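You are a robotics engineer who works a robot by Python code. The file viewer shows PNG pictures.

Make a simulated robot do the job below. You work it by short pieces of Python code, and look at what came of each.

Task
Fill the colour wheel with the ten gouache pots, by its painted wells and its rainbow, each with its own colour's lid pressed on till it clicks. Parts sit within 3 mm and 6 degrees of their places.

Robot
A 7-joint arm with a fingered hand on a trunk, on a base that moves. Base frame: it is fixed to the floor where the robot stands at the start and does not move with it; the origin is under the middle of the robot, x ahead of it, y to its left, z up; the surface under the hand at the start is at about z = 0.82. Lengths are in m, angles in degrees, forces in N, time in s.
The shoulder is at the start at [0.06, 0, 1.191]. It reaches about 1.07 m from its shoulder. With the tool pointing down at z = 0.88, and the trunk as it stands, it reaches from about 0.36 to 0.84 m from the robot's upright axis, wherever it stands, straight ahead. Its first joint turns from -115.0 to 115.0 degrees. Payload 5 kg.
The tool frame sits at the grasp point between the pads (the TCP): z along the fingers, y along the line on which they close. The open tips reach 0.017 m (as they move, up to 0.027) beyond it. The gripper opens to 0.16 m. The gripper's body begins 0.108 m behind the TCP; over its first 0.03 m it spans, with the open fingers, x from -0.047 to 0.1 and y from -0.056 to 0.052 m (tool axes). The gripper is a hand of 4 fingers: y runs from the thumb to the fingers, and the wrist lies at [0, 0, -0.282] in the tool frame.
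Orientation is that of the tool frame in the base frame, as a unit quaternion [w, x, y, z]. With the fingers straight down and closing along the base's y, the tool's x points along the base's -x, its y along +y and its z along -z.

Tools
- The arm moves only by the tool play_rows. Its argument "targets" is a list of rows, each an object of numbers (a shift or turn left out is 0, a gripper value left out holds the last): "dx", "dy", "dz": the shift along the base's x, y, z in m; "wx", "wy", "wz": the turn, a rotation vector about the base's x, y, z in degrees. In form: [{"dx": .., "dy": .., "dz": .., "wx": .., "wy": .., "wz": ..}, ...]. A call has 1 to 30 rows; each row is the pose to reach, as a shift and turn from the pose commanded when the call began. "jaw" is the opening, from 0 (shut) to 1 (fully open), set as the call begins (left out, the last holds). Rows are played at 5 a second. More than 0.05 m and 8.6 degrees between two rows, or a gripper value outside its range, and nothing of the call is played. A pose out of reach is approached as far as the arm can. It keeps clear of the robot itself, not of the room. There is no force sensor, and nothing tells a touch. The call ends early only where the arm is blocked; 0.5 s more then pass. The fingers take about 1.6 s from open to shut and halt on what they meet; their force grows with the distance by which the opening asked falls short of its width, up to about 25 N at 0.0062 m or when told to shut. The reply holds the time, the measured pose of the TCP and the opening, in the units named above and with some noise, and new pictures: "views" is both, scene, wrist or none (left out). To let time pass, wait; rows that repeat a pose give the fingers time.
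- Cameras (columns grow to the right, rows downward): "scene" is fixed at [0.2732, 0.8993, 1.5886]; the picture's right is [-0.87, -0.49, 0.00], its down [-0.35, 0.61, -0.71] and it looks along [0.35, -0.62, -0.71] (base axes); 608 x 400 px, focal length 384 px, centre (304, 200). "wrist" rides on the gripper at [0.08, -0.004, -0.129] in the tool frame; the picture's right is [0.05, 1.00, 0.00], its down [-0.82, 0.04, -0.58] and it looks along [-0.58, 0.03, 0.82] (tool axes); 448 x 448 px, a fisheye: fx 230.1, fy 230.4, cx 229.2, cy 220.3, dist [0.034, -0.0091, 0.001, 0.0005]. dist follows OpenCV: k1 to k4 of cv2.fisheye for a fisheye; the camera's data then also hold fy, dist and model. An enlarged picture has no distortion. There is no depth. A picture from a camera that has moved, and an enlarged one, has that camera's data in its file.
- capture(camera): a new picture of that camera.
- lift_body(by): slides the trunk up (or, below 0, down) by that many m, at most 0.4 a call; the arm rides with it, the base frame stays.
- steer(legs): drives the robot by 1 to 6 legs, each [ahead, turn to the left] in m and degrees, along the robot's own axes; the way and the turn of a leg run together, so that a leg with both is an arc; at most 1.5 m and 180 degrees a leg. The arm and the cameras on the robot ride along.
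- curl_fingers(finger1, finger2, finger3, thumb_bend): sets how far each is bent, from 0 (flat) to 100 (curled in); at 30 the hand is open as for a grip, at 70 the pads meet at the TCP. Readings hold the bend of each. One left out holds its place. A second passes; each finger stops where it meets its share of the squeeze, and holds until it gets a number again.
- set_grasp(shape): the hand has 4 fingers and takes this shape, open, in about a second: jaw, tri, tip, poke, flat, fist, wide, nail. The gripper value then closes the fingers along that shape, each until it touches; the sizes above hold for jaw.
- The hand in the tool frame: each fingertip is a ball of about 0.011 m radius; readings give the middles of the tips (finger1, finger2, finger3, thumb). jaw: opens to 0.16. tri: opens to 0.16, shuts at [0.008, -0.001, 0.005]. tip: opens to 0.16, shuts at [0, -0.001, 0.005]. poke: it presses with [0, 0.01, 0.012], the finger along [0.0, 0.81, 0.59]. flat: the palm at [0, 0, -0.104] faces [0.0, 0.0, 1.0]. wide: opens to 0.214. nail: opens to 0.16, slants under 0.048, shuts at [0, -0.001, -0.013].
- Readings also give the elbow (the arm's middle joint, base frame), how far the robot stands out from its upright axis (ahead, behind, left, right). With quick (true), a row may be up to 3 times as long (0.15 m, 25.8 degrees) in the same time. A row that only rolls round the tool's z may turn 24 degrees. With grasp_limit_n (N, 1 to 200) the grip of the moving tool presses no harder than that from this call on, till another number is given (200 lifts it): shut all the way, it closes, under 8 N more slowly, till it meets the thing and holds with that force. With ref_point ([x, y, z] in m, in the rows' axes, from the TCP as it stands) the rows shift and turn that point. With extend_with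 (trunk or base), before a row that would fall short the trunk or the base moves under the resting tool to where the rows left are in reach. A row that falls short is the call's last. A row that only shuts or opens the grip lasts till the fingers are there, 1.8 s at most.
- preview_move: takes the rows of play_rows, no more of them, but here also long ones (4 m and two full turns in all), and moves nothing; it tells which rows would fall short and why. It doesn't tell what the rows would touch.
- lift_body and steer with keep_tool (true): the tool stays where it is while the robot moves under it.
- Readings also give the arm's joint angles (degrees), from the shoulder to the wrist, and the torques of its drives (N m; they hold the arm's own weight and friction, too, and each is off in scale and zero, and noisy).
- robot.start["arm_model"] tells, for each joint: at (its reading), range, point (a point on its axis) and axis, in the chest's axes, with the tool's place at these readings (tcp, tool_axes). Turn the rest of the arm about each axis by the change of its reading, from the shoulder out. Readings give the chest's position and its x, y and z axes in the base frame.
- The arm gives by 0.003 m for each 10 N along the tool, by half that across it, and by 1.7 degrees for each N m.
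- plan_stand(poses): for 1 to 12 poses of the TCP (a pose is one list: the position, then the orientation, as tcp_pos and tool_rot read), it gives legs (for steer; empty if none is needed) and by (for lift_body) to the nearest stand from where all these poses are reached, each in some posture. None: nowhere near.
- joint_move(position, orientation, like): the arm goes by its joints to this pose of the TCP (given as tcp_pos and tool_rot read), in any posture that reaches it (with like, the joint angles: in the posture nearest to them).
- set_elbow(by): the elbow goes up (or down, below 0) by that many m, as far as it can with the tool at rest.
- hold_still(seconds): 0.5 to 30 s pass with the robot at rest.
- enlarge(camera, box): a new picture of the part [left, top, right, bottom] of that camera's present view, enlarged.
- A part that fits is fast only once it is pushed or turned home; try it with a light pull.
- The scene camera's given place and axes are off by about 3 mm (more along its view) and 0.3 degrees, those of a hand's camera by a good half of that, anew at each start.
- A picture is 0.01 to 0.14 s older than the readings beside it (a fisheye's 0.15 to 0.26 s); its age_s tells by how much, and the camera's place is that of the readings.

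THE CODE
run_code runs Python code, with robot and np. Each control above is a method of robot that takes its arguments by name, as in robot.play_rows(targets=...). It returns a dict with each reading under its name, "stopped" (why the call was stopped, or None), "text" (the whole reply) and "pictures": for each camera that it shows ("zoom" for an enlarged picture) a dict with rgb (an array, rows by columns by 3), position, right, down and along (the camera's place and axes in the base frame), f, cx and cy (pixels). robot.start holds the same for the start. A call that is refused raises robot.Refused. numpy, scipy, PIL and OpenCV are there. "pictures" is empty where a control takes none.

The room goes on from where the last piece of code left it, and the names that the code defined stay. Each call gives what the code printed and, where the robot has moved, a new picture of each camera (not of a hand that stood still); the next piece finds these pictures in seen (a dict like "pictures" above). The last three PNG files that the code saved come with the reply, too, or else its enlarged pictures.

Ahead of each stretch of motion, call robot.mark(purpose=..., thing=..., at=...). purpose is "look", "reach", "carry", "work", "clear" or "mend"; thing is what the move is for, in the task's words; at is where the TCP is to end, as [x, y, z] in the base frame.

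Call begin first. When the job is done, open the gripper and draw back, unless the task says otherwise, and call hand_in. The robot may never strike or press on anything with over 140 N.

Request:
begin()

```text
The code runs in /workdir/runs/start0.
time_s: 0.0
tcp_pos: [0.4474, 0.3111, 1.1049]
tool_rot: [0.0, 0.0, 1.0, 0.0]
gripper_width: 0.1601
shape: jaw
bend: [30.0, 30.0, 30.0, 30.0]
fingertips: [[0.0297, 0.0903, 0.0072], [0.0001, 0.0894, 0.0071], [-0.0297, 0.0903, 0.0068], [-0.0002, -0.0924, 0.0034]]
joint angles: [-28.4, 15.3, 12.0, 105.8, -22.8, 69.7, -67.4]
joint torques: [-0.86, -22.2, 2.41, -9.7, 0.09, -0.05, 0.04]
elbow: [0.1803, 0.0742, 1.5583]
trunk travel left (down, up): [-0.8, 0.19]
robot x, y, heading: [-0.0048, 0.0006, -0.2]
stands out: [0.507, 0.302, 0.413, 0.345]
chest position: [-0.0009, 0.0009, 1.1911]
chest axes: [[1.0, 0.0, 0.0], [0.0, 1.0, -0.0002], [0.0, 0.0002, 1.0]]
at 0 s; pictures: scene, wrist
```

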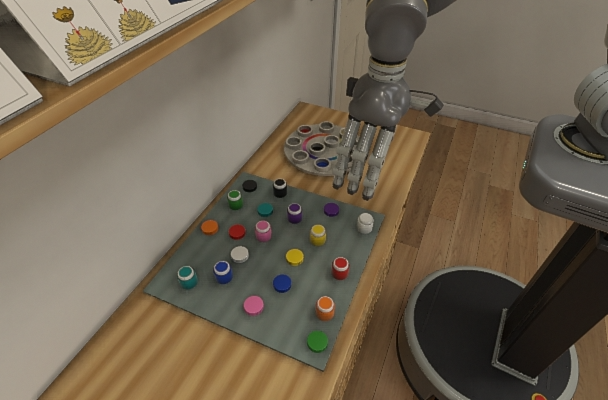

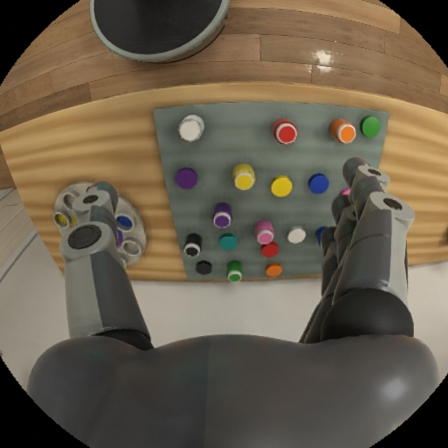

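```python
import pprint
for k,v in robot.start.items():
    if k not in('pictures',): print(k, v)
for c,p in robot.start['pictures'].items():
    print(c,{k:v for k,v in p.items() if k!='rgb'})
r=robot.enlarge(camera='scene',box=[275,110,375,185])
print({k:v for k,v in r['pictures']['zoom'].items() if k!='rgb'}, r['pictures']['zoom']['rgb'].shape)
r=robot.enlarge(camera='scene',box=[140,165,400,375])
r=robot.enlarge(camera='wrist',box=[45,170,155,280])
```

```text
stopped None
text time_s: 0.0
tcp_pos: [0.4474, 0.3111, 1.1049]
tool_rot: [0.0, 0.0, 1.0, 0.0]
gripper_width: 0.1601
shape: jaw
bend: [30.0, 30.0, 30.0, 30.0]
fingertips: [[0.0297, 0.0903, 0.0072], [0.0001, 0.0894, 0.0071], [-0.0297, 0.0903, 0.0068], [-0.0002, -0.0924, 0.0034]]
joint angles: [-28.4, 15.3, 12.0, 105.8, -22.8, 69.7, -67.4]
joint torques: [-0.86, -22.2, 2.41, -9.7, 0.09, -0.05, 0.04]
elbow: [0.1803, 0.0742, 1.5583]
trunk travel left (down, up): [-0.8, 0.19]
robot x, y, heading: [-0.0048, 0.0006, -0.2]
stands out: [0.507, 0.302, 0.413, 0.345]
chest position: [-0.0009, 0.0009, 1.1911]
chest axes: [[1.0, 0.0, 0.0], [0.0, 1.0, -0.0002], [0.0, 0.0002, 1.0]]
time_s 0.0
tcp_pos [0.4474, 0.3111, 1.1049]
tool_rot [0.0, 0.0, 1.0, 0.0]
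gripper_width 0.1601
shape jaw
bend [30.0, 30.0, 30.0, 30.0]
fingertips [[0.0297, 0.0903, 0.0072], [0.0001, 0.0894, 0.0071], [-0.0297, 0.0903, 0.0068], [-0.0002, -0.0924, 0.0034]]
joint angles [-28.4, 15.3, 12.0, 105.8, -22.8, 69.7, -67.4]
joint torques [-0.86, -22.2, 2.41, -9.7, 0.09, -0.05, 0.04]
elbow [0.1803, 0.0742, 1.5583]
trunk travel left (down, up) [-0.8, 0.19]
robot x, y, heading [-0.0048, 0.0006, -0.2]
stands out [0.507, 0.302, 0.413, 0.345]
chest position [-0.0009, 0.0009, 1.1911]
chest axes [[1.0, 0.0, 0.0], [0.0, 1.0, -0.0002], [0.0, 0.0002, 1.0]]
arm_model {'at': [-28.41, 15.28, 11.96, 105.79, -22.81, 69.66, -67.38], 'range': [[-112.0, 112.0], [-18.0, 155.0], [-147.0, 147.0], [2.0, 147.0], [-164.0, 164.0], [-164.0, 164.0], [-172.0, 172.0]], 'point': [[0.06, -0.0002, -0.0999], [0.06, -0.0002, 0.0001], [0.0869, 0.0144, 0.112], [0.1786, 0.0732, 0.3631], [0.2759, 0.1569, 0.3328], [0.4472, 0.3102, 0.1963], [0.4472, 0.3102, 0.1263]], 'axis': [[0.0, 0.0002, -1.0], [-0.4758, 0.8796, 0.0001], [0.2318, 0.1253, 0.9647], [-0.6412, 0.7654, 0.0547], [0.6408, 0.5733, -0.5106], [-0.333, 0.7996, -0.4997], [0.0, 0.0005, -1.0]], 'slides': [False, False, False, False, False, False, False], 'tcp': [0.4472, 0.3103, -0.0854], 'tool_axes': [[-1.0, -0.0001, 0.0], [-0.0001, 1.0, 0.0005], [0.0, 0.0005, -1.0]]}
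scene {'position': array([0.2732, 0.8993, 1.5886]), 'right': array([-0.8703, -0.4926,  0.    ]), 'down': array([-0.3479,  0.6146, -0.708 ]), 'along': array([ 0.3488, -0.6162, -0.7062]), 'f': 384.2, 'cx': 304.0, 'cy': 200.0, 'age_s': 0.092}
wrist {'position': array([0.3665, 0.3065, 1.2331]), 'right': array([-0.0518,  0.9987,  0.001 ]), 'down': array([0.8151, 0.0417, 0.5777]), 'along': array([ 0.5769,  0.0307, -0.8162]), 'f': 230.1, 'cx': 229.2, 'cy': 220.3, 'fy': 230.4, 'dist': array([ 0.034 , -0.0091,  0.001 ,  0.0005]), 'model': 'fisheye', 'age_s': 0.201}
{'position': array([0.2732, 0.8993, 1.5886]), 'right': array([-0.8703, -0.4926,  0.    ]), 'down': array([-0.3479,  0.6146, -0.708 ]), 'along': array([ 0.3488, -0.6162, -0.7062]), 'f': 2049.2, 'cx': 192.0, 'cy': 480.0, 'age_s': 0.092} (400, 608, 3)
at 0 s; pictures: 002_zoom.png, 003_zoom.png, 004_zoom.png
```

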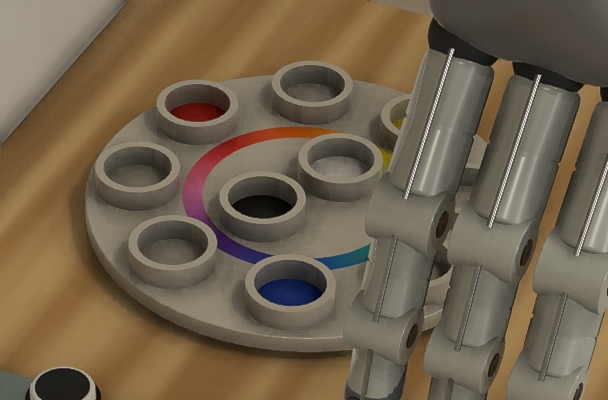

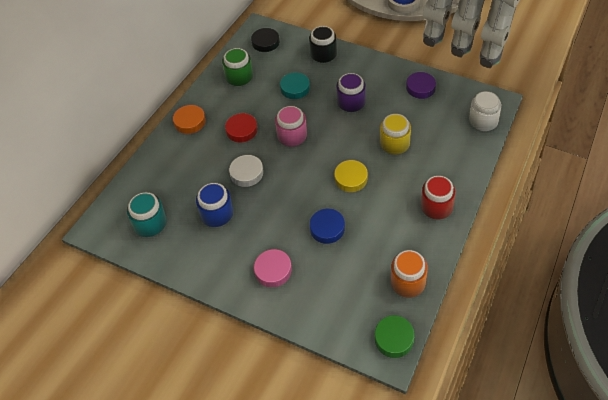

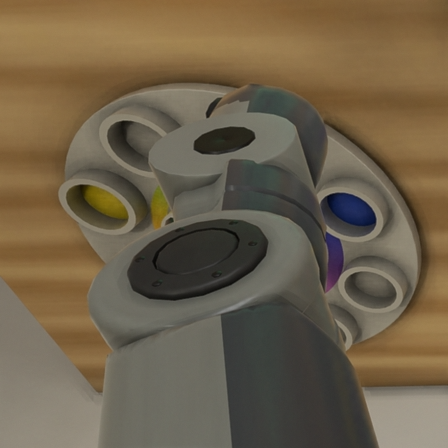

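```python
import cv2
from PIL import Image
def ray(p,u,v):
    if p.get('model')=='fisheye':
        K=np.array([[p['f'],0,p['cx']],[0,p['fy'],p['cy']],[0,0,1.]])
        q=cv2.fisheye.undistortPoints(np.array([[[u,v]]],float),K,np.array(p['dist'],float))[0,0]
        x,y=q
    else:
        x=(u-p['cx'])/p['f'];y=(v-p['cy'])/p['f']
    d=np.array(p['right'])*x+np.array(p['down'])*y+np.array(p['along'])
    return np.array(p['position'],float),d/np.linalg.norm(d)
def hit(p,u,v,z):
    o,d=ray(p,u,v);return o+d*(z-o[2])/d[2]
def proj(p,X):
    X=np.atleast_2d(X)-np.array(p['position'])
    c=np.stack([X@np.array(p['right']),X@np.array(p['down']),X@np.array(p['along'])],1)
    if p.get('model')=='fisheye':
        r=np.hypot(c[:,0],c[:,1]);th=np.arctan2(r,c[:,2]);k=p['dist']
        td=th*(1+k[0]*th**2+k[1]*th**4+k[2]*th**6+k[3]*th**8)
        s=td/np.maximum(r,1e-12)
        return np.stack([p['cx']+p['f']*c[:,0]*s,p['cy']+p['fy']*c[:,1]*s],1)
    return np.stack([p['cx']+p['f']*c[:,0]/c[:,2],p['cy']+p['f']*c[:,1]/c[:,2]],1)
def tri(rs):
    A=np.zeros((3,3));b=np.zeros(3)
    for o,d in rs:
        M=np.eye(3)-np.outer(d,d);A+=M;b+=M@o
    X=np.linalg.solve(A,b)
    return X,[np.linalg.norm((np.eye(3)-np.outer(d,d))@(X-o)) for o,d in rs]
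def zoom(cam,box):
    return robot.enlarge(camera=cam,box=[int(round(b)) for b in box])['pictures']['zoom']
S0=robot.start['pictures']['scene'];W0=robot.start['pictures']['wrist']
Z={}
Z['a']=zoom('scene',[270,245,375,315])
Z['b']=zoom('scene',[170,235,275,305])
Z['c']=zoom('wrist',[255,100,395,240])
for k in Z: print(k,{a:b for a,b in Z[k].items() if a!='rgb'})
```

```text
a {'position': array([0.2732, 0.8993, 1.5886]), 'right': array([-0.8703, -0.4926,  0.    ]), 'down': array([-0.3479,  0.6146, -0.708 ]), 'along': array([ 0.3488, -0.6162, -0.7062]), 'f': 2195.6, 'cx': 198.3, 'cy': -257.1, 'age_s': 0.092}
b {'position': array([0.2732, 0.8993, 1.5886]), 'right': array([-0.8703, -0.4926,  0.    ]), 'down': array([-0.3479,  0.6146, -0.708 ]), 'along': array([ 0.3488, -0.6162, -0.7062]), 'f': 2195.6, 'cx': 769.7, 'cy': -200.0, 'age_s': 0.092}
c {'position': array([0.3665, 0.3065, 1.2331]), 'right': array([-0.0518,  0.9987,  0.001 ]), 'down': array([0.8151, 0.0417, 0.5777]), 'along': array([ 0.5769,  0.0307, -0.8162]), 'f': 527.4, 'cx': -59.7, 'cy': 380.8, 'age_s': 0.201}
at 0 s; pictures: 005_zoom.png, 006_zoom.png, 007_zoom.png
```

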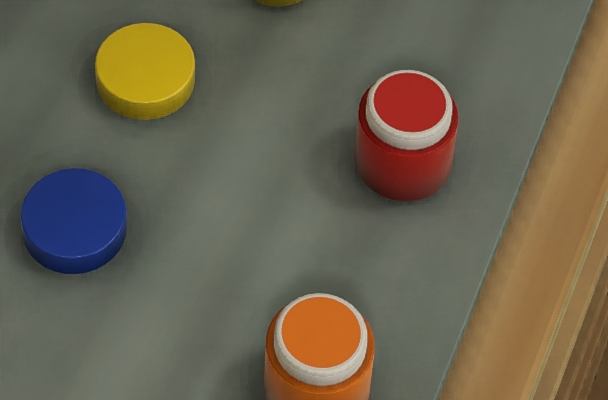

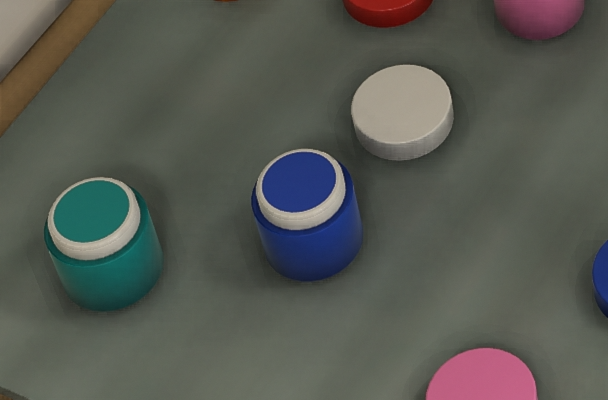

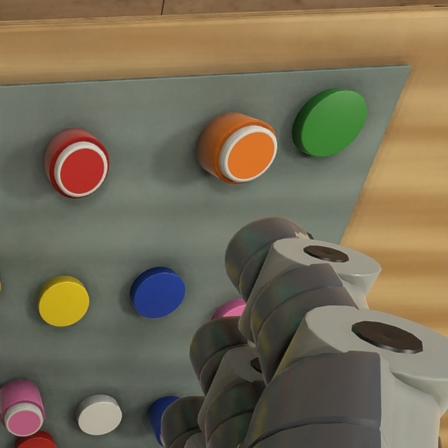

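```python
ps={'black':(280,184),'green':(234,195),'purple':(294,208),'white':(365,218),'pink':(262,226),'yellow':(318,230),'red':(340,263),'blue':(222,267),'teal':(186,272),'orange':(326,302)}
ls={'black':(249,185),'teal':(265,209),'purple':(331,208),'orange':(210,226),'red':(237,231),'white':(239,253),'yellow':(294,256),'blue':(282,282),'pink':(253,305),'green':(317,341)}
pw={'white':(190,129),'red':(287,133),'orange':(346,133),'yellow':(245,181),'purple':(223,220),'pink':(265,236),'black':(192,251),'green':(234,276)}
lw={'green':(370,126),'purple':(186,178),'yellow':(282,187),'blue':(318,183),'white':(296,236),'teal':(228,242),'red':(270,251),'black':(203,268),'orange':(274,271)}
for k in pw: 
    X,e=tri([ray(S0,*ps[k]),ray(W0,*pw[k])]);print('pot',k,X.round(4),np.round(e,4))
for k in lw: 
    X,e=tri([ray(S0,*ls[k]),ray(W0,*lw[k])]);print('lid',k,X.round(4),np.round(e,4))
ZS={};ZW={}
for kind,d in(('pot',ps),('lid',ls)):
    for k,(u,v) in d.items(): ZS[kind,k]=zoom('scene',[u-50,v-30,u+50,v+36])
for kind,d in(('pot',pw),('lid',lw)):
    for k,(u,v) in d.items(): ZW[kind,k]=zoom('wrist',[u-37,v-37,u+37,v+37])
def sheet(ims,n,name):
    h=max(i.shape[0] for i in ims);w=max(i.shape[1] for i in ims)
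    R=(len(ims)+n-1)//n;S=np.zeros((R*h,n*w,3),np.uint8)
    for j,i in enumerate(ims): S[j//n*h:j//n*h+i.shape[0],j%n*w:j%n*w+i.shape[1]]=i
    Image.fromarray(S).save(name)
sheet([z['rgb'][90:310,194:414] for z in ZS.values()],5,'s.png')
sheet([z['rgb'][104:344,104:344] for z in ZW.values()],5,'w.png')
```

```text
pot white [0.4574 0.2484 0.8646] [0.0059 0.0059]
pot red [0.4533 0.4057 0.865 ] [0.0048 0.0048]
pot orange [0.4368 0.5107 0.8661] [0.0033 0.0033]
pot yellow [0.5448 0.3436 0.8647] [0.0038 0.0038]
pot purple [0.6349 0.3072 0.8618] [0.005 0.005]
pot pink [0.6747 0.3981 0.8582] [0.0051 0.0051]
pot black [0.7223 0.2411 0.8578] [0.0018 0.0018]
pot green [0.8072 0.3404 0.8554] [0.0039 0.0039]
lid green [0.4201 0.5798 0.8308] [0.0034 0.0034]
lid purple [0.5614 0.2322 0.8316] [0.0059 0.0059]
lid yellow [0.5681 0.4214 0.8334] [0.0041 0.0041]
lid blue [0.555  0.4966 0.8304] [0.0047 0.0047]
lid white [0.6917 0.4786 0.8308] [0.0035 0.0035]
lid teal [0.7203 0.3212 0.8274] [0.0042 0.0042]
lid red [0.739  0.424  0.8313] [0.0026 0.0026]
lid black [0.8184 0.2598 0.8224] [0.0041 0.0041]
lid orange [0.809  0.4463 0.8329] [0.003 0.003]
at 0 s; pictures: s.png, w.png
```

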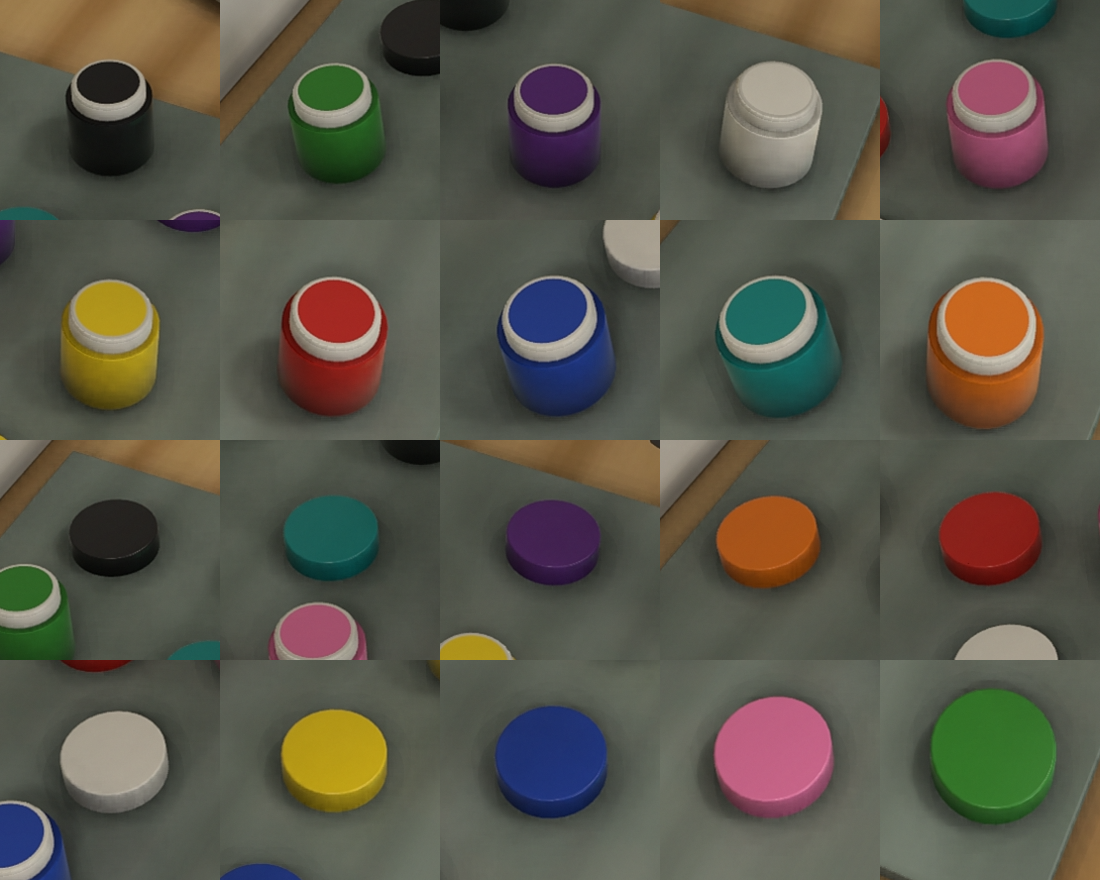

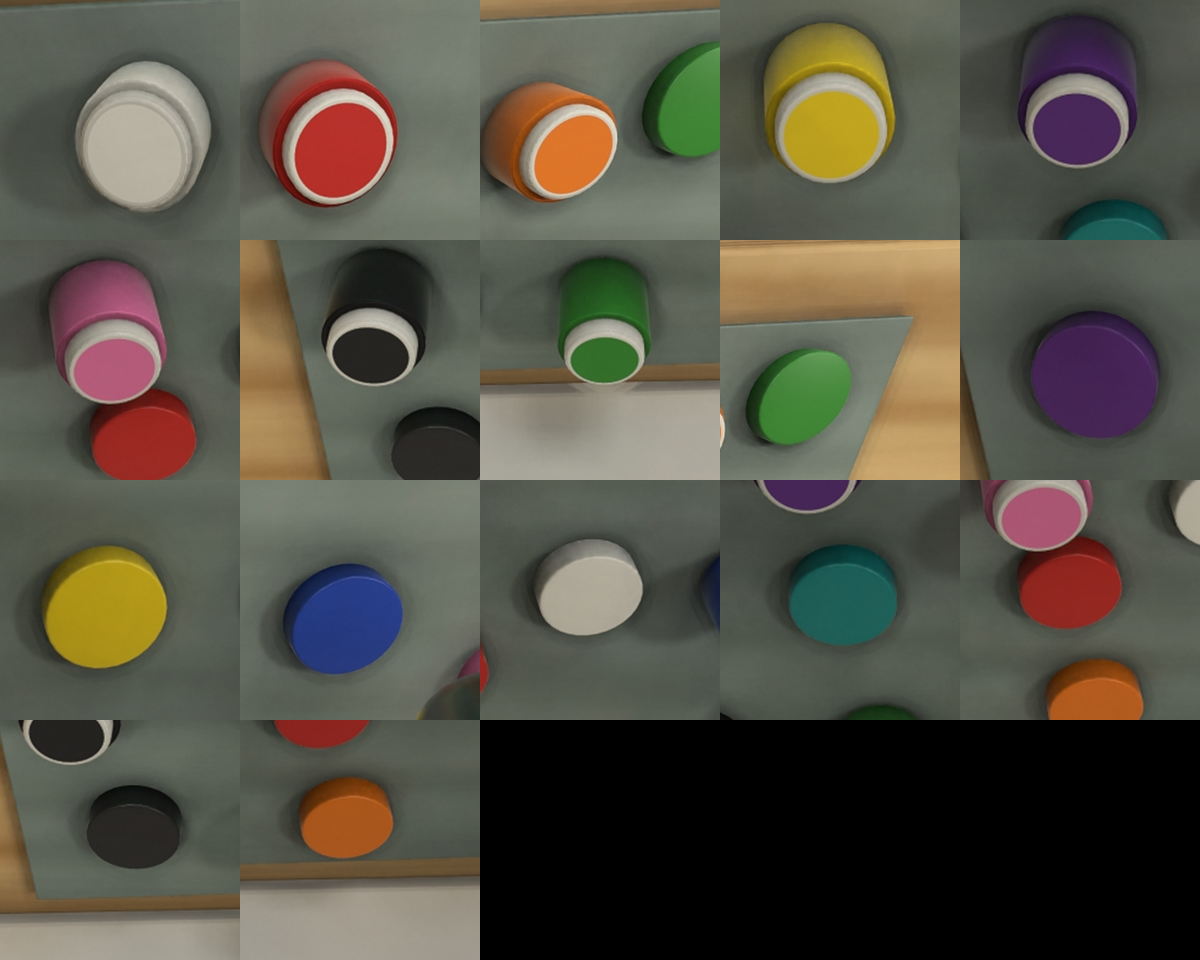

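```python
from scipy.optimize import least_squares
from scipy.ndimage import map_coordinates, gaussian_filter
from scipy.spatial.transform import Rotation as Rot
def circ(c,r,a):
    return np.stack([c[0]+r*np.cos(a),c[1]+r*np.sin(a),np.full(len(a),c[2])],1)
def angs(p,c,part,n=48):
    # part: 'all','near','far' relative to the camera
    a0=np.arctan2(p['position'][1]-c[1],p['position'][0]-c[0])
    if part=='all': return np.linspace(0,2*np.pi,n,endpoint=False)
    if part=='near': return a0+np.linspace(-1.3,1.3,n//2)
    if part=='far': return a0+np.pi+np.linspace(-1.45,1.45,n//2)
    return a0+np.linspace(part[0],part[1],n//2)
def edges(p,c,r,a,w=5,minE=2.0):
    if '_g' not in p: p['_g']=gaussian_filter(p['rgb'].astype(float),(0.8,0.8,0))
    im=p['_g']
    P=proj(p,circ(c,r,a));T=proj(p,circ(c,r,a+0.01))-P
    N=np.stack([T[:,1],-T[:,0]],1);N/=np.linalg.norm(N,axis=1)[:,None]
    s=np.arange(-w,w+0.01,0.25)
    Q=P[:,None,:]+s[None,:,None]*N[:,None,:]
    def samp(Q): return np.stack([map_coordinates(im[...,ch],[Q[...,1]-0.5,Q[...,0]-0.5],order=1,mode='nearest') for ch in range(3)],-1)
    G=np.linalg.norm(samp(Q+0.6*N[:,None,:])-samp(Q-0.6*N[:,None,:]),axis=-1)
    i=G.argmax(1);E=G.max(1)
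    pts=Q[np.arange(len(a)),i]
    H,Wd=im.shape[:2]
    ok=(E>minE)&(i>0)&(i<len(s)-1)&(pts[:,0]>2)&(pts[:,0]<Wd-2)&(pts[:,1]>2)&(pts[:,1]<H-2)
    return pts[ok]
def backp(p,pts,z):
    pts=np.asarray(pts,float).reshape(-1,2)
    if p.get('model')=='fisheye': return np.array([hit(p,u,v,z) for u,v in pts])
    d=np.outer((pts[:,0]-p['cx'])/p['f'],p['right'])+np.outer((pts[:,1]-p['cy'])/p['f'],p['down'])+np.array(p['along'])
    o=np.array(p['position']);return o+d*((z-o[2])/d[:,2])[:,None]
def fitc(p,c,r,part='all',ws=(10,5,3),fixr=False):
    c=np.array(c,float)
    for w in ws:
        pts=edges(p,c,r,angs(p,c,part,64),w)
        if len(pts)<6: return c,r,9,pts
        B=backp(p,pts,c[2])
        if fixr:
            s=least_squares(lambda q:(np.hypot(B[:,0]-q[0],B[:,1]-q[1])-r)*1000,c[:2],loss='cauchy',f_scale=0.3);c[:2]=s.x
        else:
            s=least_squares(lambda q:(np.hypot(B[:,0]-q[0],B[:,1]-q[1])-q[2])*1000,[c[0],c[1],r],loss='cauchy',f_scale=0.3);c[:2]=s.x[:2];r=s.x[2]
    return c,r,np.median(np.abs(s.fun)),pts
def draw(p,circs,pts=None,crop=None,sc=1):
    im=cv2.resize(np.ascontiguousarray(p['rgb']),None,fx=sc,fy=sc,interpolation=cv2.INTER_CUBIC)
    for c,r in circs:
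        P=proj(p,circ(c,r,np.linspace(0,2*np.pi,60)))*sc-0.5
        for q in P: cv2.circle(im,(int(round(q[0])),int(round(q[1]))),0,(0,255,255),-1)
    if pts is not None:
        for q in np.array(pts)*sc-0.5: cv2.circle(im,(int(round(q[0])),int(round(q[1]))),0,(255,0,255),-1)
    return im
# seed by flood fill of the top face
def seed(p,uv,z,tol=14):
    im=cv2.GaussianBlur(np.ascontiguousarray(p['rgb']),(0,0),1.0)
    m=np.zeros((im.shape[0]+2,im.shape[1]+2),np.uint8)
    cv2.floodFill(im,m,(int(uv[0]),int(uv[1])),0,(tol,)*3,(tol,)*3,cv2.FLOODFILL_MASK_ONLY|cv2.FLOODFILL_FIXED_RANGE|4|(1<<8))
    cs,_=cv2.findContours(m[1:-1,1:-1].copy(),cv2.RETR_EXTERNAL,cv2.CHAIN_APPROX_NONE)
    pts=max(cs,key=len)[:,0,:]+0.5
    B=backp(p,pts,z)
    s=least_squares(lambda q:(np.hypot(B[:,0]-q[0],B[:,1]-q[1])-q[2])*1000,[B[:,0].mean(),B[:,1].mean(),0.016],loss='cauchy',f_scale=0.5)
    return np.array([s.x[0],s.x[1],z]),s.x[2]
F={};ims=[[],[]]
for j,(ZZ,P0,dd) in enumerate(((ZS,S0,{'pot':ps,'lid':ls}),(ZW,W0,{'pot':pw,'lid':lw}))):
    for (kind,k),p in ZZ.items():
        z=0.864 if kind=='pot' else 0.832
        uv=proj(p,hit(P0,*dd[kind][k],z))[0]
        c,r=seed(p,uv,z,8)
        c,r,e,pts=fitc(p,c,r,ws=(3,2))
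        F[j,kind,k]=(c,r,e,pts)
        print(j,kind,k,c.round(4),round(r,4),round(e,2))
        u,v=proj(p,c)[0].astype(int)
        ims[j].append(draw(p,[(c,r)],pts)[v-90:v+110,u-100:u+100])
sheet(ims[0],5,'s.png');sheet(ims[1],5,'w.png')
```

```text
0 pot black [0.7244 0.2402 0.864 ] 0.0145 0.07
0 pot green [0.8065 0.3415 0.864 ] 0.0145 0.06
0 pot purple [0.6383 0.3041 0.864 ] 0.0146 0.07
0 pot white [0.4621 0.2435 0.864 ] 0.0152 0.19
0 pot pink [0.6769 0.3965 0.864 ] 0.0146 0.06
0 pot yellow [0.5495 0.3399 0.864 ] 0.0145 0.06
0 pot red [0.4565 0.403  0.864 ] 0.0145 0.06
0 pot blue [0.6881 0.5465 0.864 ] 0.0146 0.06
0 pot teal [0.7505 0.5978 0.864 ] 0.0146 0.04
0 pot orange [0.4404 0.5122 0.864 ] 0.0146 0.05
0 lid black [0.8159 0.2616 0.832 ] 0.021 0.14
0 lid teal [0.7229 0.3201 0.832 ] 0.0211 0.09
0 lid purple [0.5656 0.2299 0.832 ] 0.0211 0.09
0 lid orange [0.814  0.4449 0.832 ] 0.0212 0.09
0 lid red [0.7425 0.4219 0.832 ] 0.0211 0.07
0 lid white [0.6934 0.4773 0.832 ] 0.0212 0.08
0 lid yellow [0.5716 0.418  0.832 ] 0.0211 0.09
0 lid blue [0.5589 0.4964 0.832 ] 0.021 0.07
0 lid pink [0.5836 0.5756 0.832 ] 0.0211 0.07
0 lid green [0.4233 0.5782 0.832 ] 0.0207 0.11
1 pot white [0.4554 0.2476 0.864 ] 0.0146 0.05
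1 pot red [0.4511 0.4062 0.864 ] 0.0145 0.03
1 pot orange [0.4356 0.5153 0.864 ] 0.0145 0.06
1 pot yellow [0.5433 0.343  0.864 ] 0.0145 0.04
1 pot purple [0.6316 0.307  0.864 ] 0.0145 0.03
1 pot pink [0.6705 0.3989 0.864 ] 0.0145 0.05
1 pot black [0.7168 0.2431 0.864 ] 0.0145 0.05
1 pot green [0.7988 0.3437 0.864 ] 0.0145 0.07
1 lid green [0.4185 0.5829 0.832 ] 0.0209 0.07
1 lid purple [0.5587 0.2336 0.832 ] 0.021 0.1
1 lid yellow [0.5659 0.422  0.832 ] 0.0197 9
1 lid blue [0.5537 0.5001 0.832 ] 0.021 0.09
1 lid white [0.6877 0.4807 0.832 ] 0.0211 0.1
1 lid teal [0.7159 0.3234 0.832 ] 0.021 0.1
1 lid red [0.7359 0.4249 0.832 ] 0.021 0.12
1 lid black [0.808  0.2649 0.832 ] 0.021 0.13
1 lid orange [0.8072 0.4476 0.832 ] 0.0211 0.09
at 0 s; pictures: s.png, w.png
```

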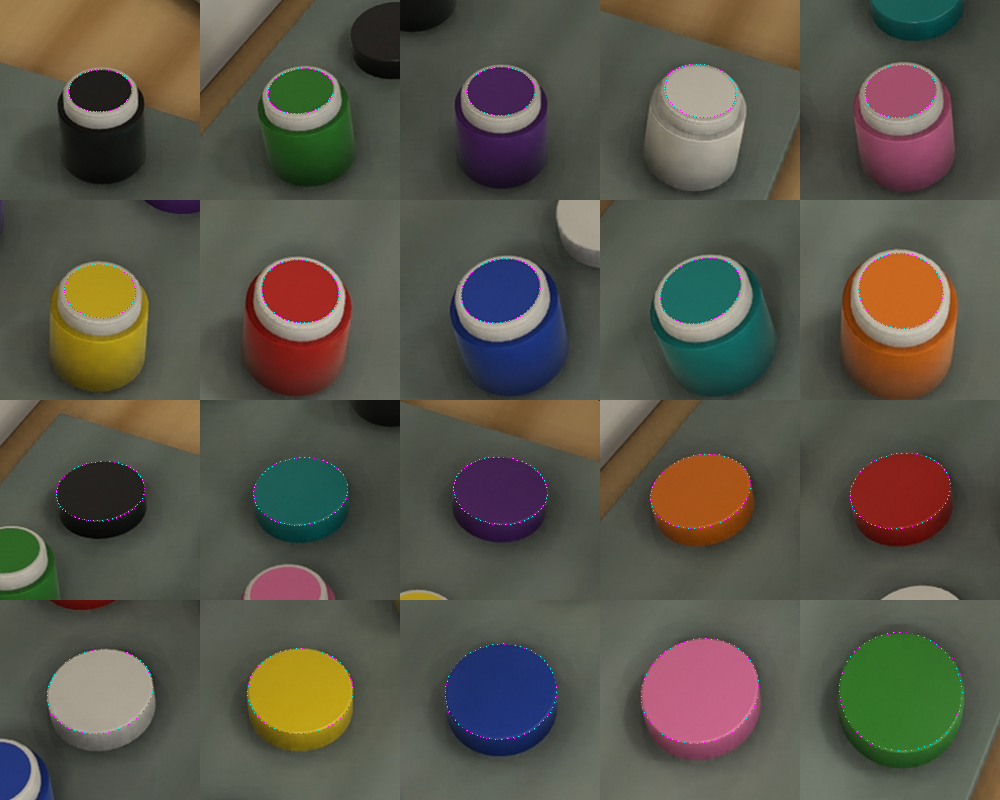

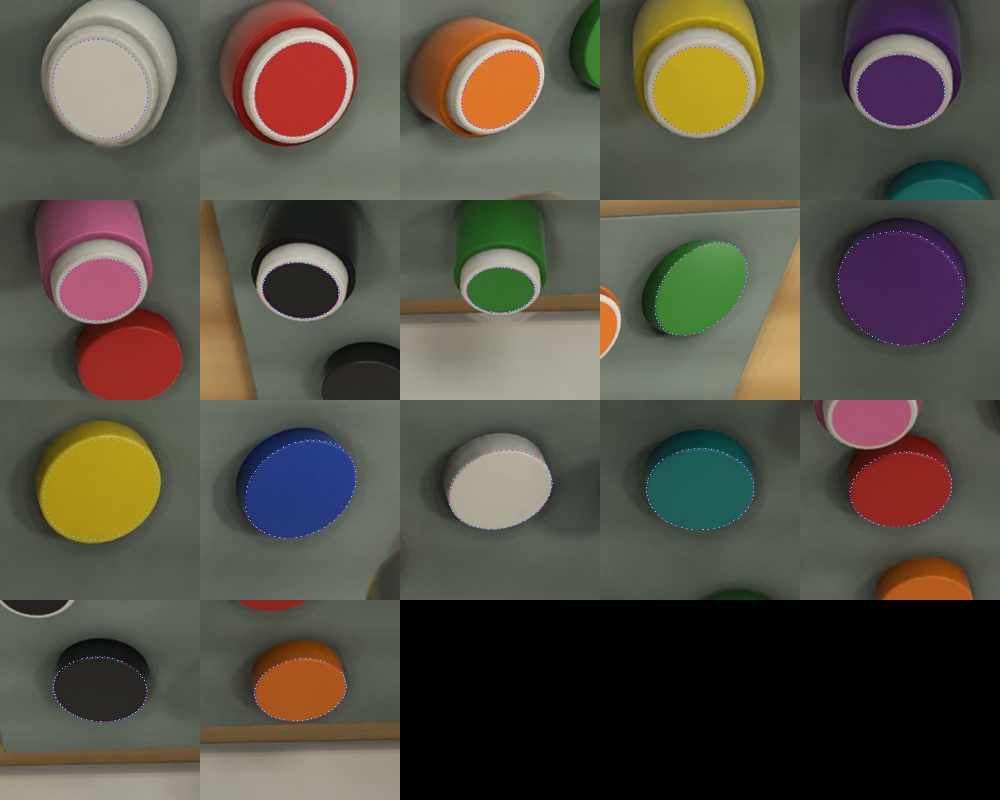

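```python
def fit_rz(p,c,r,z,part,ws=(6,3,2)):
    for w in ws:
        cc=np.array([c[0],c[1],z])
        pts=edges(p,cc,r,angs(p,cc,part,80),w)
        s=least_squares(lambda q:(np.linalg.norm(backp(p,pts,q[1])[:,:2]-c[:2],axis=1)-q[0])*1000,[r,z],loss='cauchy',f_scale=0.3)
        r,z=s.x
    return round(r,4),round(z,4),round(np.median(np.abs(s.fun)),2)
for k in('red','yellow','blue','pink','orange'):
    p=ZS['pot',k];c=F[0,'pot',k][0]
    print(k,'bottom',fit_rz(p,c,0.021,0.82,'near'),'neckbase',fit_rz(p,c,0.018,0.856,'near',(3,2)),'neck top',fit_rz(p,c,0.017,0.864,'far',(2,2)))
    p=ZS['lid',k];c=F[0,'lid',k][0]
    print('   lid bottom',fit_rz(p,c,0.021,0.82,'near'))
for k in('red','yellow','pink','purple'):
    p=ZW['pot',k];c=F[1,'pot',k][0]
    print('W',k,'bottom',fit_rz(p,c,0.021,0.82,'near'),'neckbase',fit_rz(p,c,0.018,0.856,'near',(3,2)),'neck top',fit_rz(p,c,0.017,0.864,'far',(2,2)))
for k in('purple','blue','teal','white'):
    p=ZW['lid',k];c=F[1,'lid',k][0]
    print('   W lid bottom',fit_rz(p,c,0.021,0.82,'near'))
a=ZS['pot','pink']['rgb'][110:290,214:394];b=ZW['pot','pink']['rgb'][110:290,134:314];c_=ZS['lid','white']['rgb'][110:290,214:394]
sheet([cv2.resize(i,None,fx=3,fy=3,interpolation=cv2.INTER_CUBIC) for i in(a,b,c_)],3,'s.png')
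ZWh=zoom('scene',[278,116,378,182])
Image.fromarray(cv2.resize(ZWh['rgb'],None,fx=2,fy=2,interpolation=cv2.INTER_CUBIC)).save('w.png')
```

```text
red bottom (np.float64(0.0202), np.float64(0.8236), np.float64(0.1)) neckbase (np.float64(0.0172), np.float64(0.8559), np.float64(0.07)) neck top (np.float64(0.0169), np.float64(0.8626), np.float64(0.07))
   lid bottom (np.float64(0.0212), np.float64(0.8205), np.float64(0.06))
yellow bottom (np.float64(0.02), np.float64(0.8233), np.float64(0.07)) neckbase (np.float64(0.0173), np.float64(0.8563), np.float64(0.06)) neck top (np.float64(0.0169), np.float64(0.8628), np.float64(0.07))
   lid bottom (np.float64(0.0211), np.float64(0.8203), np.float64(0.07))
blue bottom (np.float64(0.0203), np.float64(0.8239), np.float64(0.07)) neckbase (np.float64(0.0172), np.float64(0.8558), np.float64(0.05)) neck top (np.float64(0.0171), np.float64(0.8624), np.float64(0.06))
   lid bottom (np.float64(0.0212), np.float64(0.8206), np.float64(0.08))
pink bottom (np.float64(0.0201), np.float64(0.8235), np.float64(0.1)) neckbase (np.float64(0.0173), np.float64(0.8561), np.float64(0.06)) neck top (np.float64(0.0169), np.float64(0.8629), np.float64(0.09))
   lid bottom (np.float64(0.0211), np.float64(0.8203), np.float64(0.08))
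orange bottom (np.float64(0.0198), np.float64(0.823), np.float64(0.05)) neckbase (np.float64(0.0172), np.float64(0.8561), np.float64(0.06)) neck top (np.float64(0.0171), np.float64(0.8622), np.float64(0.04))
   lid bottom (np.float64(0.0211), np.float64(0.8203), np.float64(0.06))
W red bottom (np.float64(0.0199), np.float64(0.8256), np.float64(0.16)) neckbase (np.float64(0.0171), np.float64(0.8559), np.float64(0.04)) neck top (np.float64(0.0172), np.float64(0.862), np.float64(0.03))
W yellow bottom (np.float64(0.0199), np.float64(0.8231), np.float64(0.07)) neckbase (np.float64(0.0172), np.float64(0.8563), np.float64(0.03)) neck top (np.float64(0.0171), np.float64(0.8623), np.float64(0.07))
W pink bottom (np.float64(0.0199), np.float64(0.8233), np.float64(0.07)) neckbase (np.float64(0.0172), np.float64(0.8564), np.float64(0.08)) neck top (np.float64(0.0168), np.float64(0.863), np.float64(0.11))
W purple bottom (np.float64(0.022), np.float64(0.8247), np.float64(0.14)) neckbase (np.float64(0.0171), np.float64(0.856), np.float64(0.07)) neck top (np.float64(0.0171), np.float64(0.8623), np.float64(0.1))
   W lid bottom (np.float64(0.0213), np.float64(0.8207), np.float64(0.07))
   W lid bottom (np.float64(0.0212), np.float64(0.8205), np.float64(0.07))
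   W lid bottom (np.float64(0.0214), np.float64(0.8209), np.float64(0.13))
   W lid bottom (np.float64(0.021), np.float64(0.8203), np.float64(0.1))
at 0 s; pictures: s.png, w.png
```

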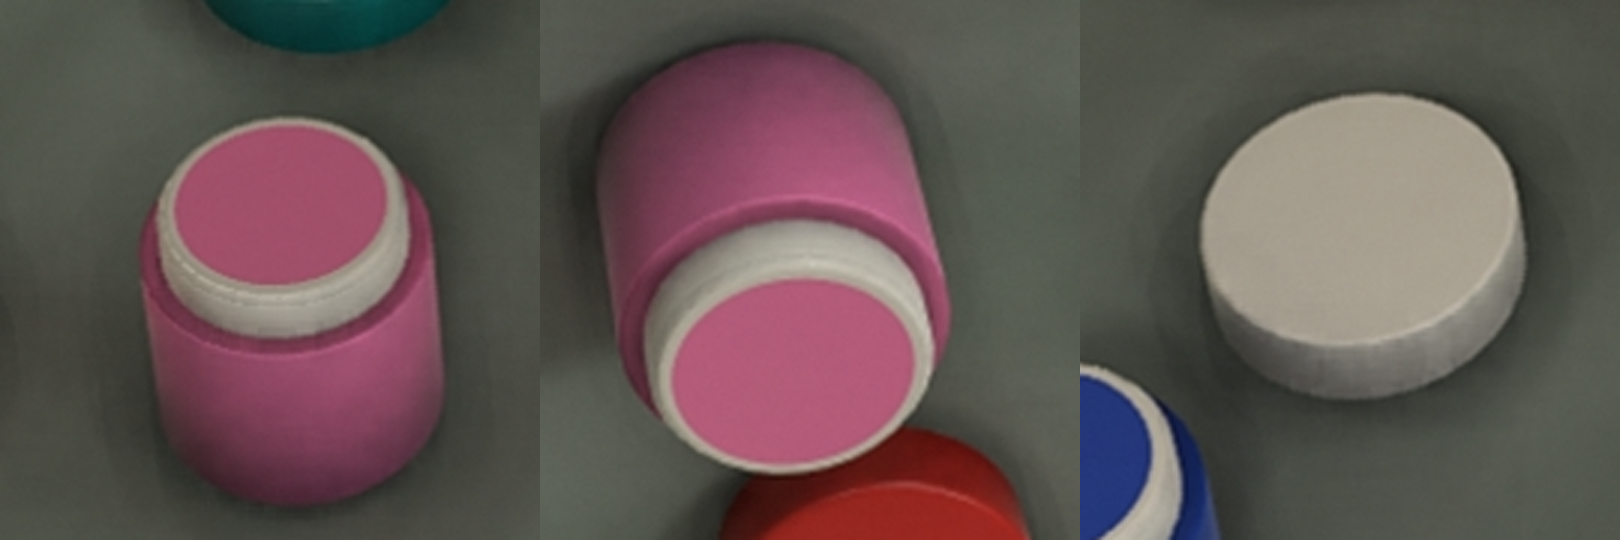

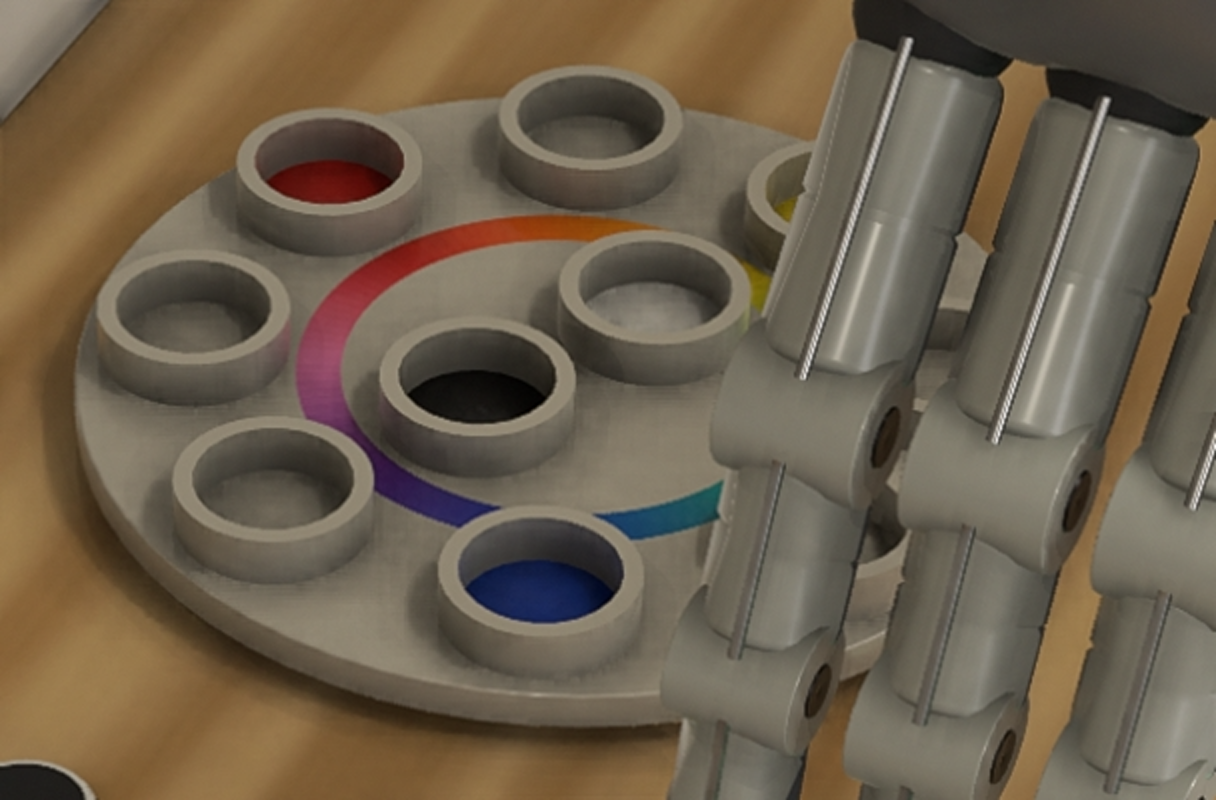

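```python
wl={'red':(329,160),'orange':(590,115),'pink':(194,305),'purple':(273,477),'blue':(541,568),'black':(477,374),'white':(655,285)}
WS={};cs=[];allp=[]
zr=0.846
for k,(u,v) in wl.items():
    c=hit(ZWh,u/2,v/2,zr)
    c,ri,e,pts=fitc(ZWh,c,0.0215,ws=(3,2,2))
    c2,ro,e2,pts2=fitc(ZWh,c,0.0265,ws=(3,2,2))
    WS[k]=c;cs+=[(c,ri),(c2,ro)];allp+=list(pts)+list(pts2)
    print(k,c.round(4),round(ri,4),round(e,2),c2.round(4),round(ro,4),round(e2,2),'base',fit_rz(ZWh,c,ro,zr-0.015,'near',(4,2)),'floor',fit_rz(ZWh,c,ri,zr-0.015,(np.pi-0.7,np.pi+0.7),(4,2)))
Image.fromarray(draw(ZWh,cs,allp,sc=2)).save('w.png')
P=np.array([WS[k][:2] for k in('red','orange','pink','purple','blue')])
s=least_squares(lambda q:np.linalg.norm(P-q[:2],axis=1)-q[2],[0.63,0,0.1]);print(s.x,s.fun)
for k in WS: 
    d=WS[k][:2]-s.x[:2];print(k,np.linalg.norm(d).round(4),np.degrees(np.arctan2(d[1],d[0])).round(1))
ZWw=zoom('wrist',[45,170,155,280])
Image.fromarray(draw(ZWw,cs,sc=2)).save('s.png')
```

```text
red [ 0.8026 -0.0429  0.846 ] 0.0206 0.1 [ 0.8025 -0.0429  0.846 ] 0.0258 0.11 base (np.float64(0.0274), np.float64(0.8333), np.float64(0.29)) floor (np.float64(0.0197), np.float64(0.8327), np.float64(0.14))
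orange [ 0.7494 -0.0976  0.846 ] 0.0207 0.11 [ 0.7494 -0.0976  0.846 ] 0.0257 0.11 base (np.float64(0.0257), np.float64(0.8321), np.float64(0.12)) floor (np.float64(0.0184), np.float64(0.8338), np.float64(0.14))
pink [0.8011 0.0336 0.846 ] 0.0207 0.1 [0.8011 0.0336 0.846 ] 0.0257 0.1 base (np.float64(0.026), np.float64(0.8323), np.float64(0.11)) floor (np.float64(0.0182), np.float64(0.8339), np.float64(0.22))
purple [0.7459 0.0868 0.846 ] 0.0207 0.1 [0.7459 0.0868 0.846 ] 0.0257 0.09 base (np.float64(0.0258), np.float64(0.8322), np.float64(0.11)) floor (np.float64(0.0195), np.float64(0.8331), np.float64(0.13))
blue [0.6695 0.0857 0.846 ] 0.0206 0.09 [0.6694 0.0857 0.846 ] 0.0257 0.07 base (np.float64(0.0255), np.float64(0.8316), np.float64(0.18)) floor (np.float64(0.0199), np.float64(0.8328), np.float64(0.1))
black [0.7209 0.023  0.846 ] 0.0206 0.11 [0.7208 0.0231 0.846 ] 0.0258 0.1 base (np.float64(0.0276), np.float64(0.8336), np.float64(0.23)) floor (np.float64(0.0197), np.float64(0.8329), np.float64(0.11))
white [ 0.6979 -0.035   0.846 ] 0.0206 0.1 [ 0.6979 -0.035   0.846 ] 0.0257 0.1 base (np.float64(0.0266), np.float64(0.8328), np.float64(0.18)) floor (np.float64(0.0198), np.float64(0.8329), np.float64(0.12))
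[ 0.70941237 -0.00609387  0.09998615] [ 2.21706187e-04 -1.37620733e-04 -6.58129358e-05 -1.28086377e-04
  1.09813858e-04]
red 0.1002 -21.6
orange 0.0998 -66.4
pink 0.0999 23.4
purple 0.0999 68.5
blue 0.1001 113.5
black 0.0313 68.5
white 0.0311 -111.7
at 0 s; pictures: w.png, s.png
```

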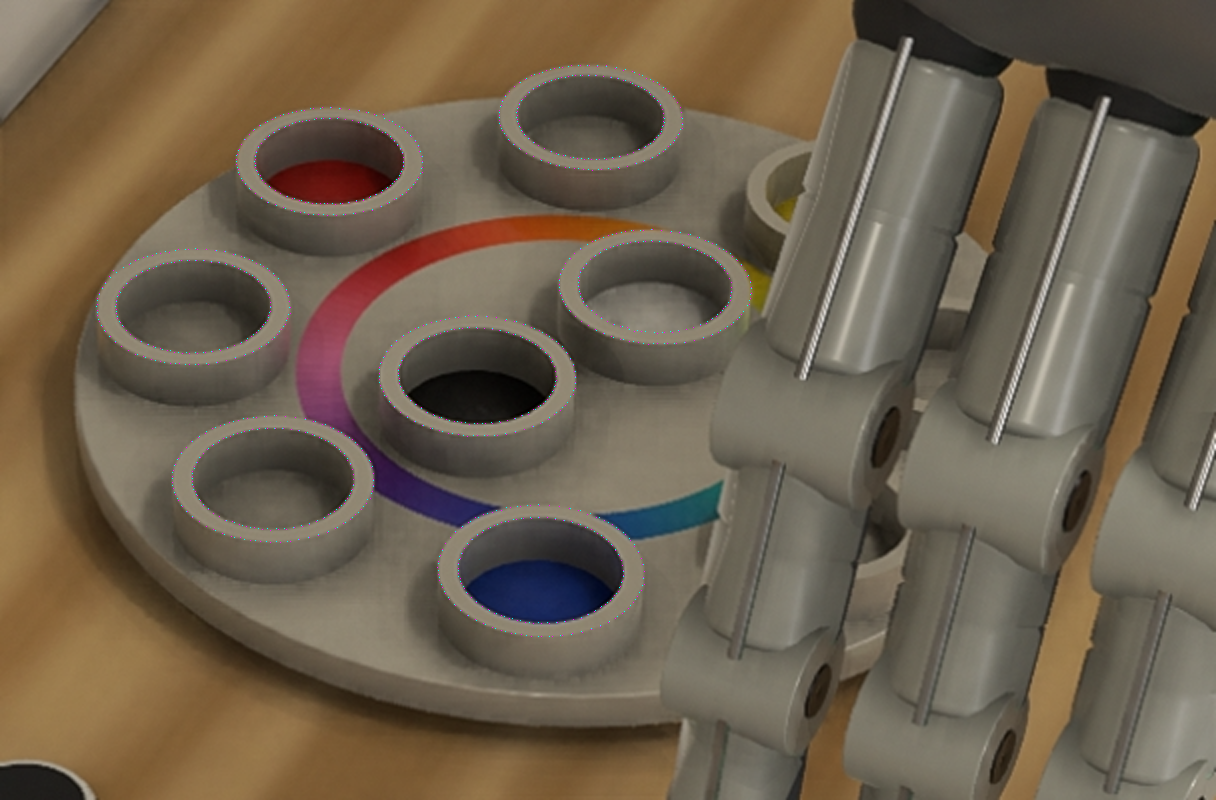

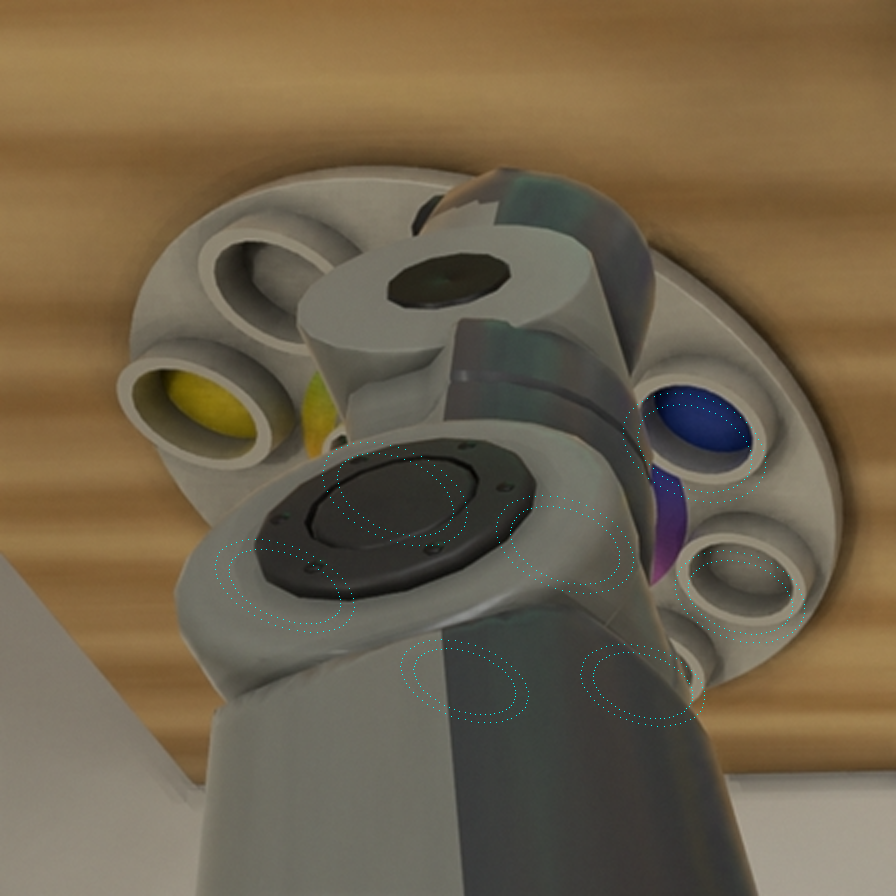

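```python
z1=zoom('scene',[300,100,410,205]);z2=zoom('scene',[0,0,304,200]);z3=zoom('scene',[320,0,608,400])
for uv in[(0,157),(130,77),(252,2),(0,130),(100,70)]:
    o,d=ray(S0,*uv);print(uv,[(o+d*(x-o[0])/d[0]).round(3).tolist() for x in(0.62,0.7,0.8,0.88)])
for uv in[(300,101),(432,131),(40,395),(345,398),(243,173),(383,213),(324,371),(145,291)]: print(uv,hit(S0,*uv,0.82).round(3))
for i in range(4):
    r=robot.capture(camera='wrist');p=r['pictures']['wrist'];print(r.get('tcp_pos'),r.get('tool_rot'),p['position'],p['along'],p['right'])
print(r.keys(),r['text'])
D=[0,0,1,0]
poses=[[0.745,0.60,0.87]+D,[0.807,0.448,0.84]+D,[0.80,0.344,0.87]+D,[0.808,0.265,0.84]+D,[0.797,-0.04,0.88]+D,[0.744,-0.095,0.88]+D,[0.455,0.248,0.87]+D,[0.42,0.58,0.84]+D,[0.745,0.60,0.95]+D,[0.797,-0.04,0.95]+D]
print(robot.plan_stand(poses=poses))
```

```text
(0, 157) [[0.62, 0.804, 1.387], [0.7, 0.782, 1.34], [0.8, 0.755, 1.282], [0.88, 0.733, 1.235]]
(130, 77) [[0.62, 0.66, 1.394], [0.7, 0.605, 1.349], [0.8, 0.536, 1.293], [0.88, 0.48, 1.248]]
(252, 2) [[0.62, 0.434, 1.405], [0.7, 0.327, 1.363], [0.8, 0.193, 1.31], [0.88, 0.085, 1.268]]
(0, 130) [[0.62, 0.793, 1.407], [0.7, 0.768, 1.365], [0.8, 0.737, 1.312], [0.88, 0.713, 1.27]]
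(100, 70) [[0.62, 0.689, 1.414], [0.7, 0.641, 1.374], [0.8, 0.58, 1.324], [0.88, 0.532, 1.284]]
(300, 101) [ 0.93 -0.23  0.82]
(432, 131) [ 0.434 -0.283  0.82 ]
(40, 395) [0.829 0.924 0.82 ]
(345, 398) [0.328 0.647 0.82 ]
(243, 173) [0.872 0.219 0.82 ]
(383, 213) [0.44  0.166 0.82 ]
(324, 371) [0.385 0.622 0.82 ]
(145, 291) [0.824 0.665 0.82 ]
None None [0.3665 0.3065 1.2331] [ 0.5769  0.0307 -0.8162] [-0.0518  0.9987  0.001 ]
None None [0.3665 0.3065 1.2331] [ 0.5769  0.0307 -0.8162] [-0.0518  0.9987  0.001 ]
None None [0.3665 0.3065 1.2331] [ 0.5769  0.0307 -0.8162] [-0.0518  0.9987  0.001 ]
None None [0.3665 0.3065 1.2331] [ 0.5769  0.0307 -0.8162] [-0.0518  0.9987  0.001 ]
dict_keys(['stopped', 'text', 'taken', 'pictures']) taken
{'stopped': None, 'text': 'legs: [[0.0, 71.6], [0.2372, 0.0], [0.0, -71.6]]\nby: 0.0', 'legs': [[0.0, 71.6], [0.2372, 0.0], [0.0, -71.6]], 'by': 0.0, 'pictures': {}}
at 0 s; pictures: scene, wrist, 047_zoom.png, 048_zoom.png, 049_zoom.png
```

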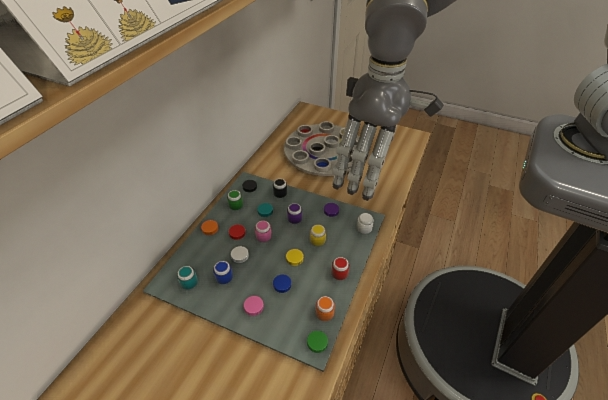

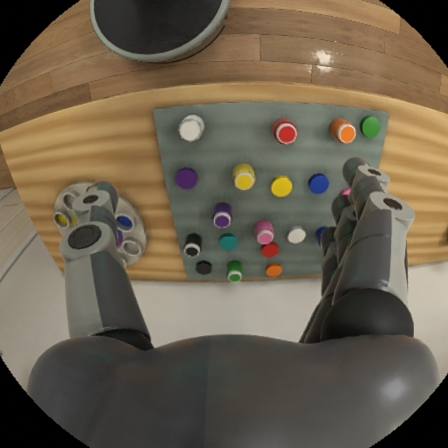

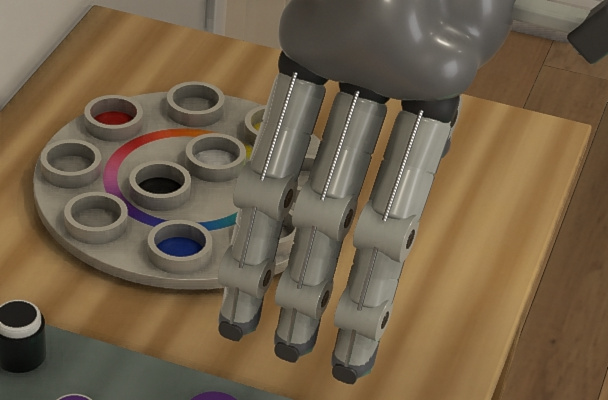

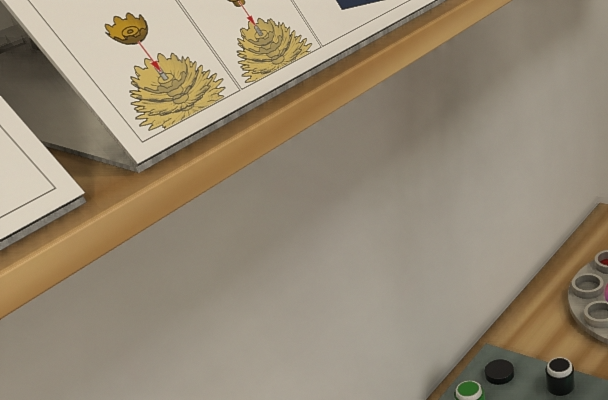

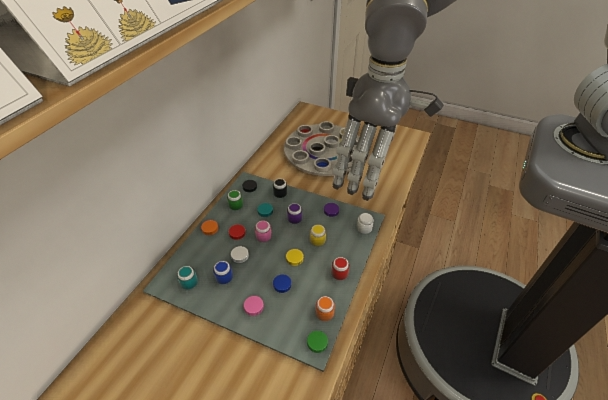

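```python
z1=zoom('scene',[335,55,450,130]);z2=zoom('scene',[300,220,580,400]);z3=zoom('wrist',[90,0,330,130])
for uv in[(120,102),(180,88),(250,84),(330,86),(400,93),(60,112),(10,127)]: print(uv,hit(W0,*uv,0.82).round(3))
for uv in[(160,62),(100,38),(222,30)]: print('base',uv,hit(W0,*uv,0.2).round(3),hit(W0,*uv,0.1).round(3))
```

```text
(120, 102) [0.406 0.111 0.82 ]
(180, 88) [0.387 0.224 0.82 ]
(250, 84) [0.377 0.342 0.82 ]
(330, 86) [0.36  0.485 0.82 ]
(400, 93) [0.335 0.642 0.82 ]
(60, 112) [ 0.409 -0.032  0.82 ]
(10, 127) [ 0.418 -0.204  0.82 ]
base (160, 62) [0.3   0.013 0.2  ] [ 0.294 -0.015  0.1  ]
base (100, 38) [ 0.152 -0.269  0.2  ] [ 0.131 -0.325  0.1  ]
base (222, 30) [0.164 0.268 0.2  ] [0.145 0.264 0.1  ]
at 0 s; pictures: 056_zoom.png, 057_zoom.png, 058_zoom.png
```

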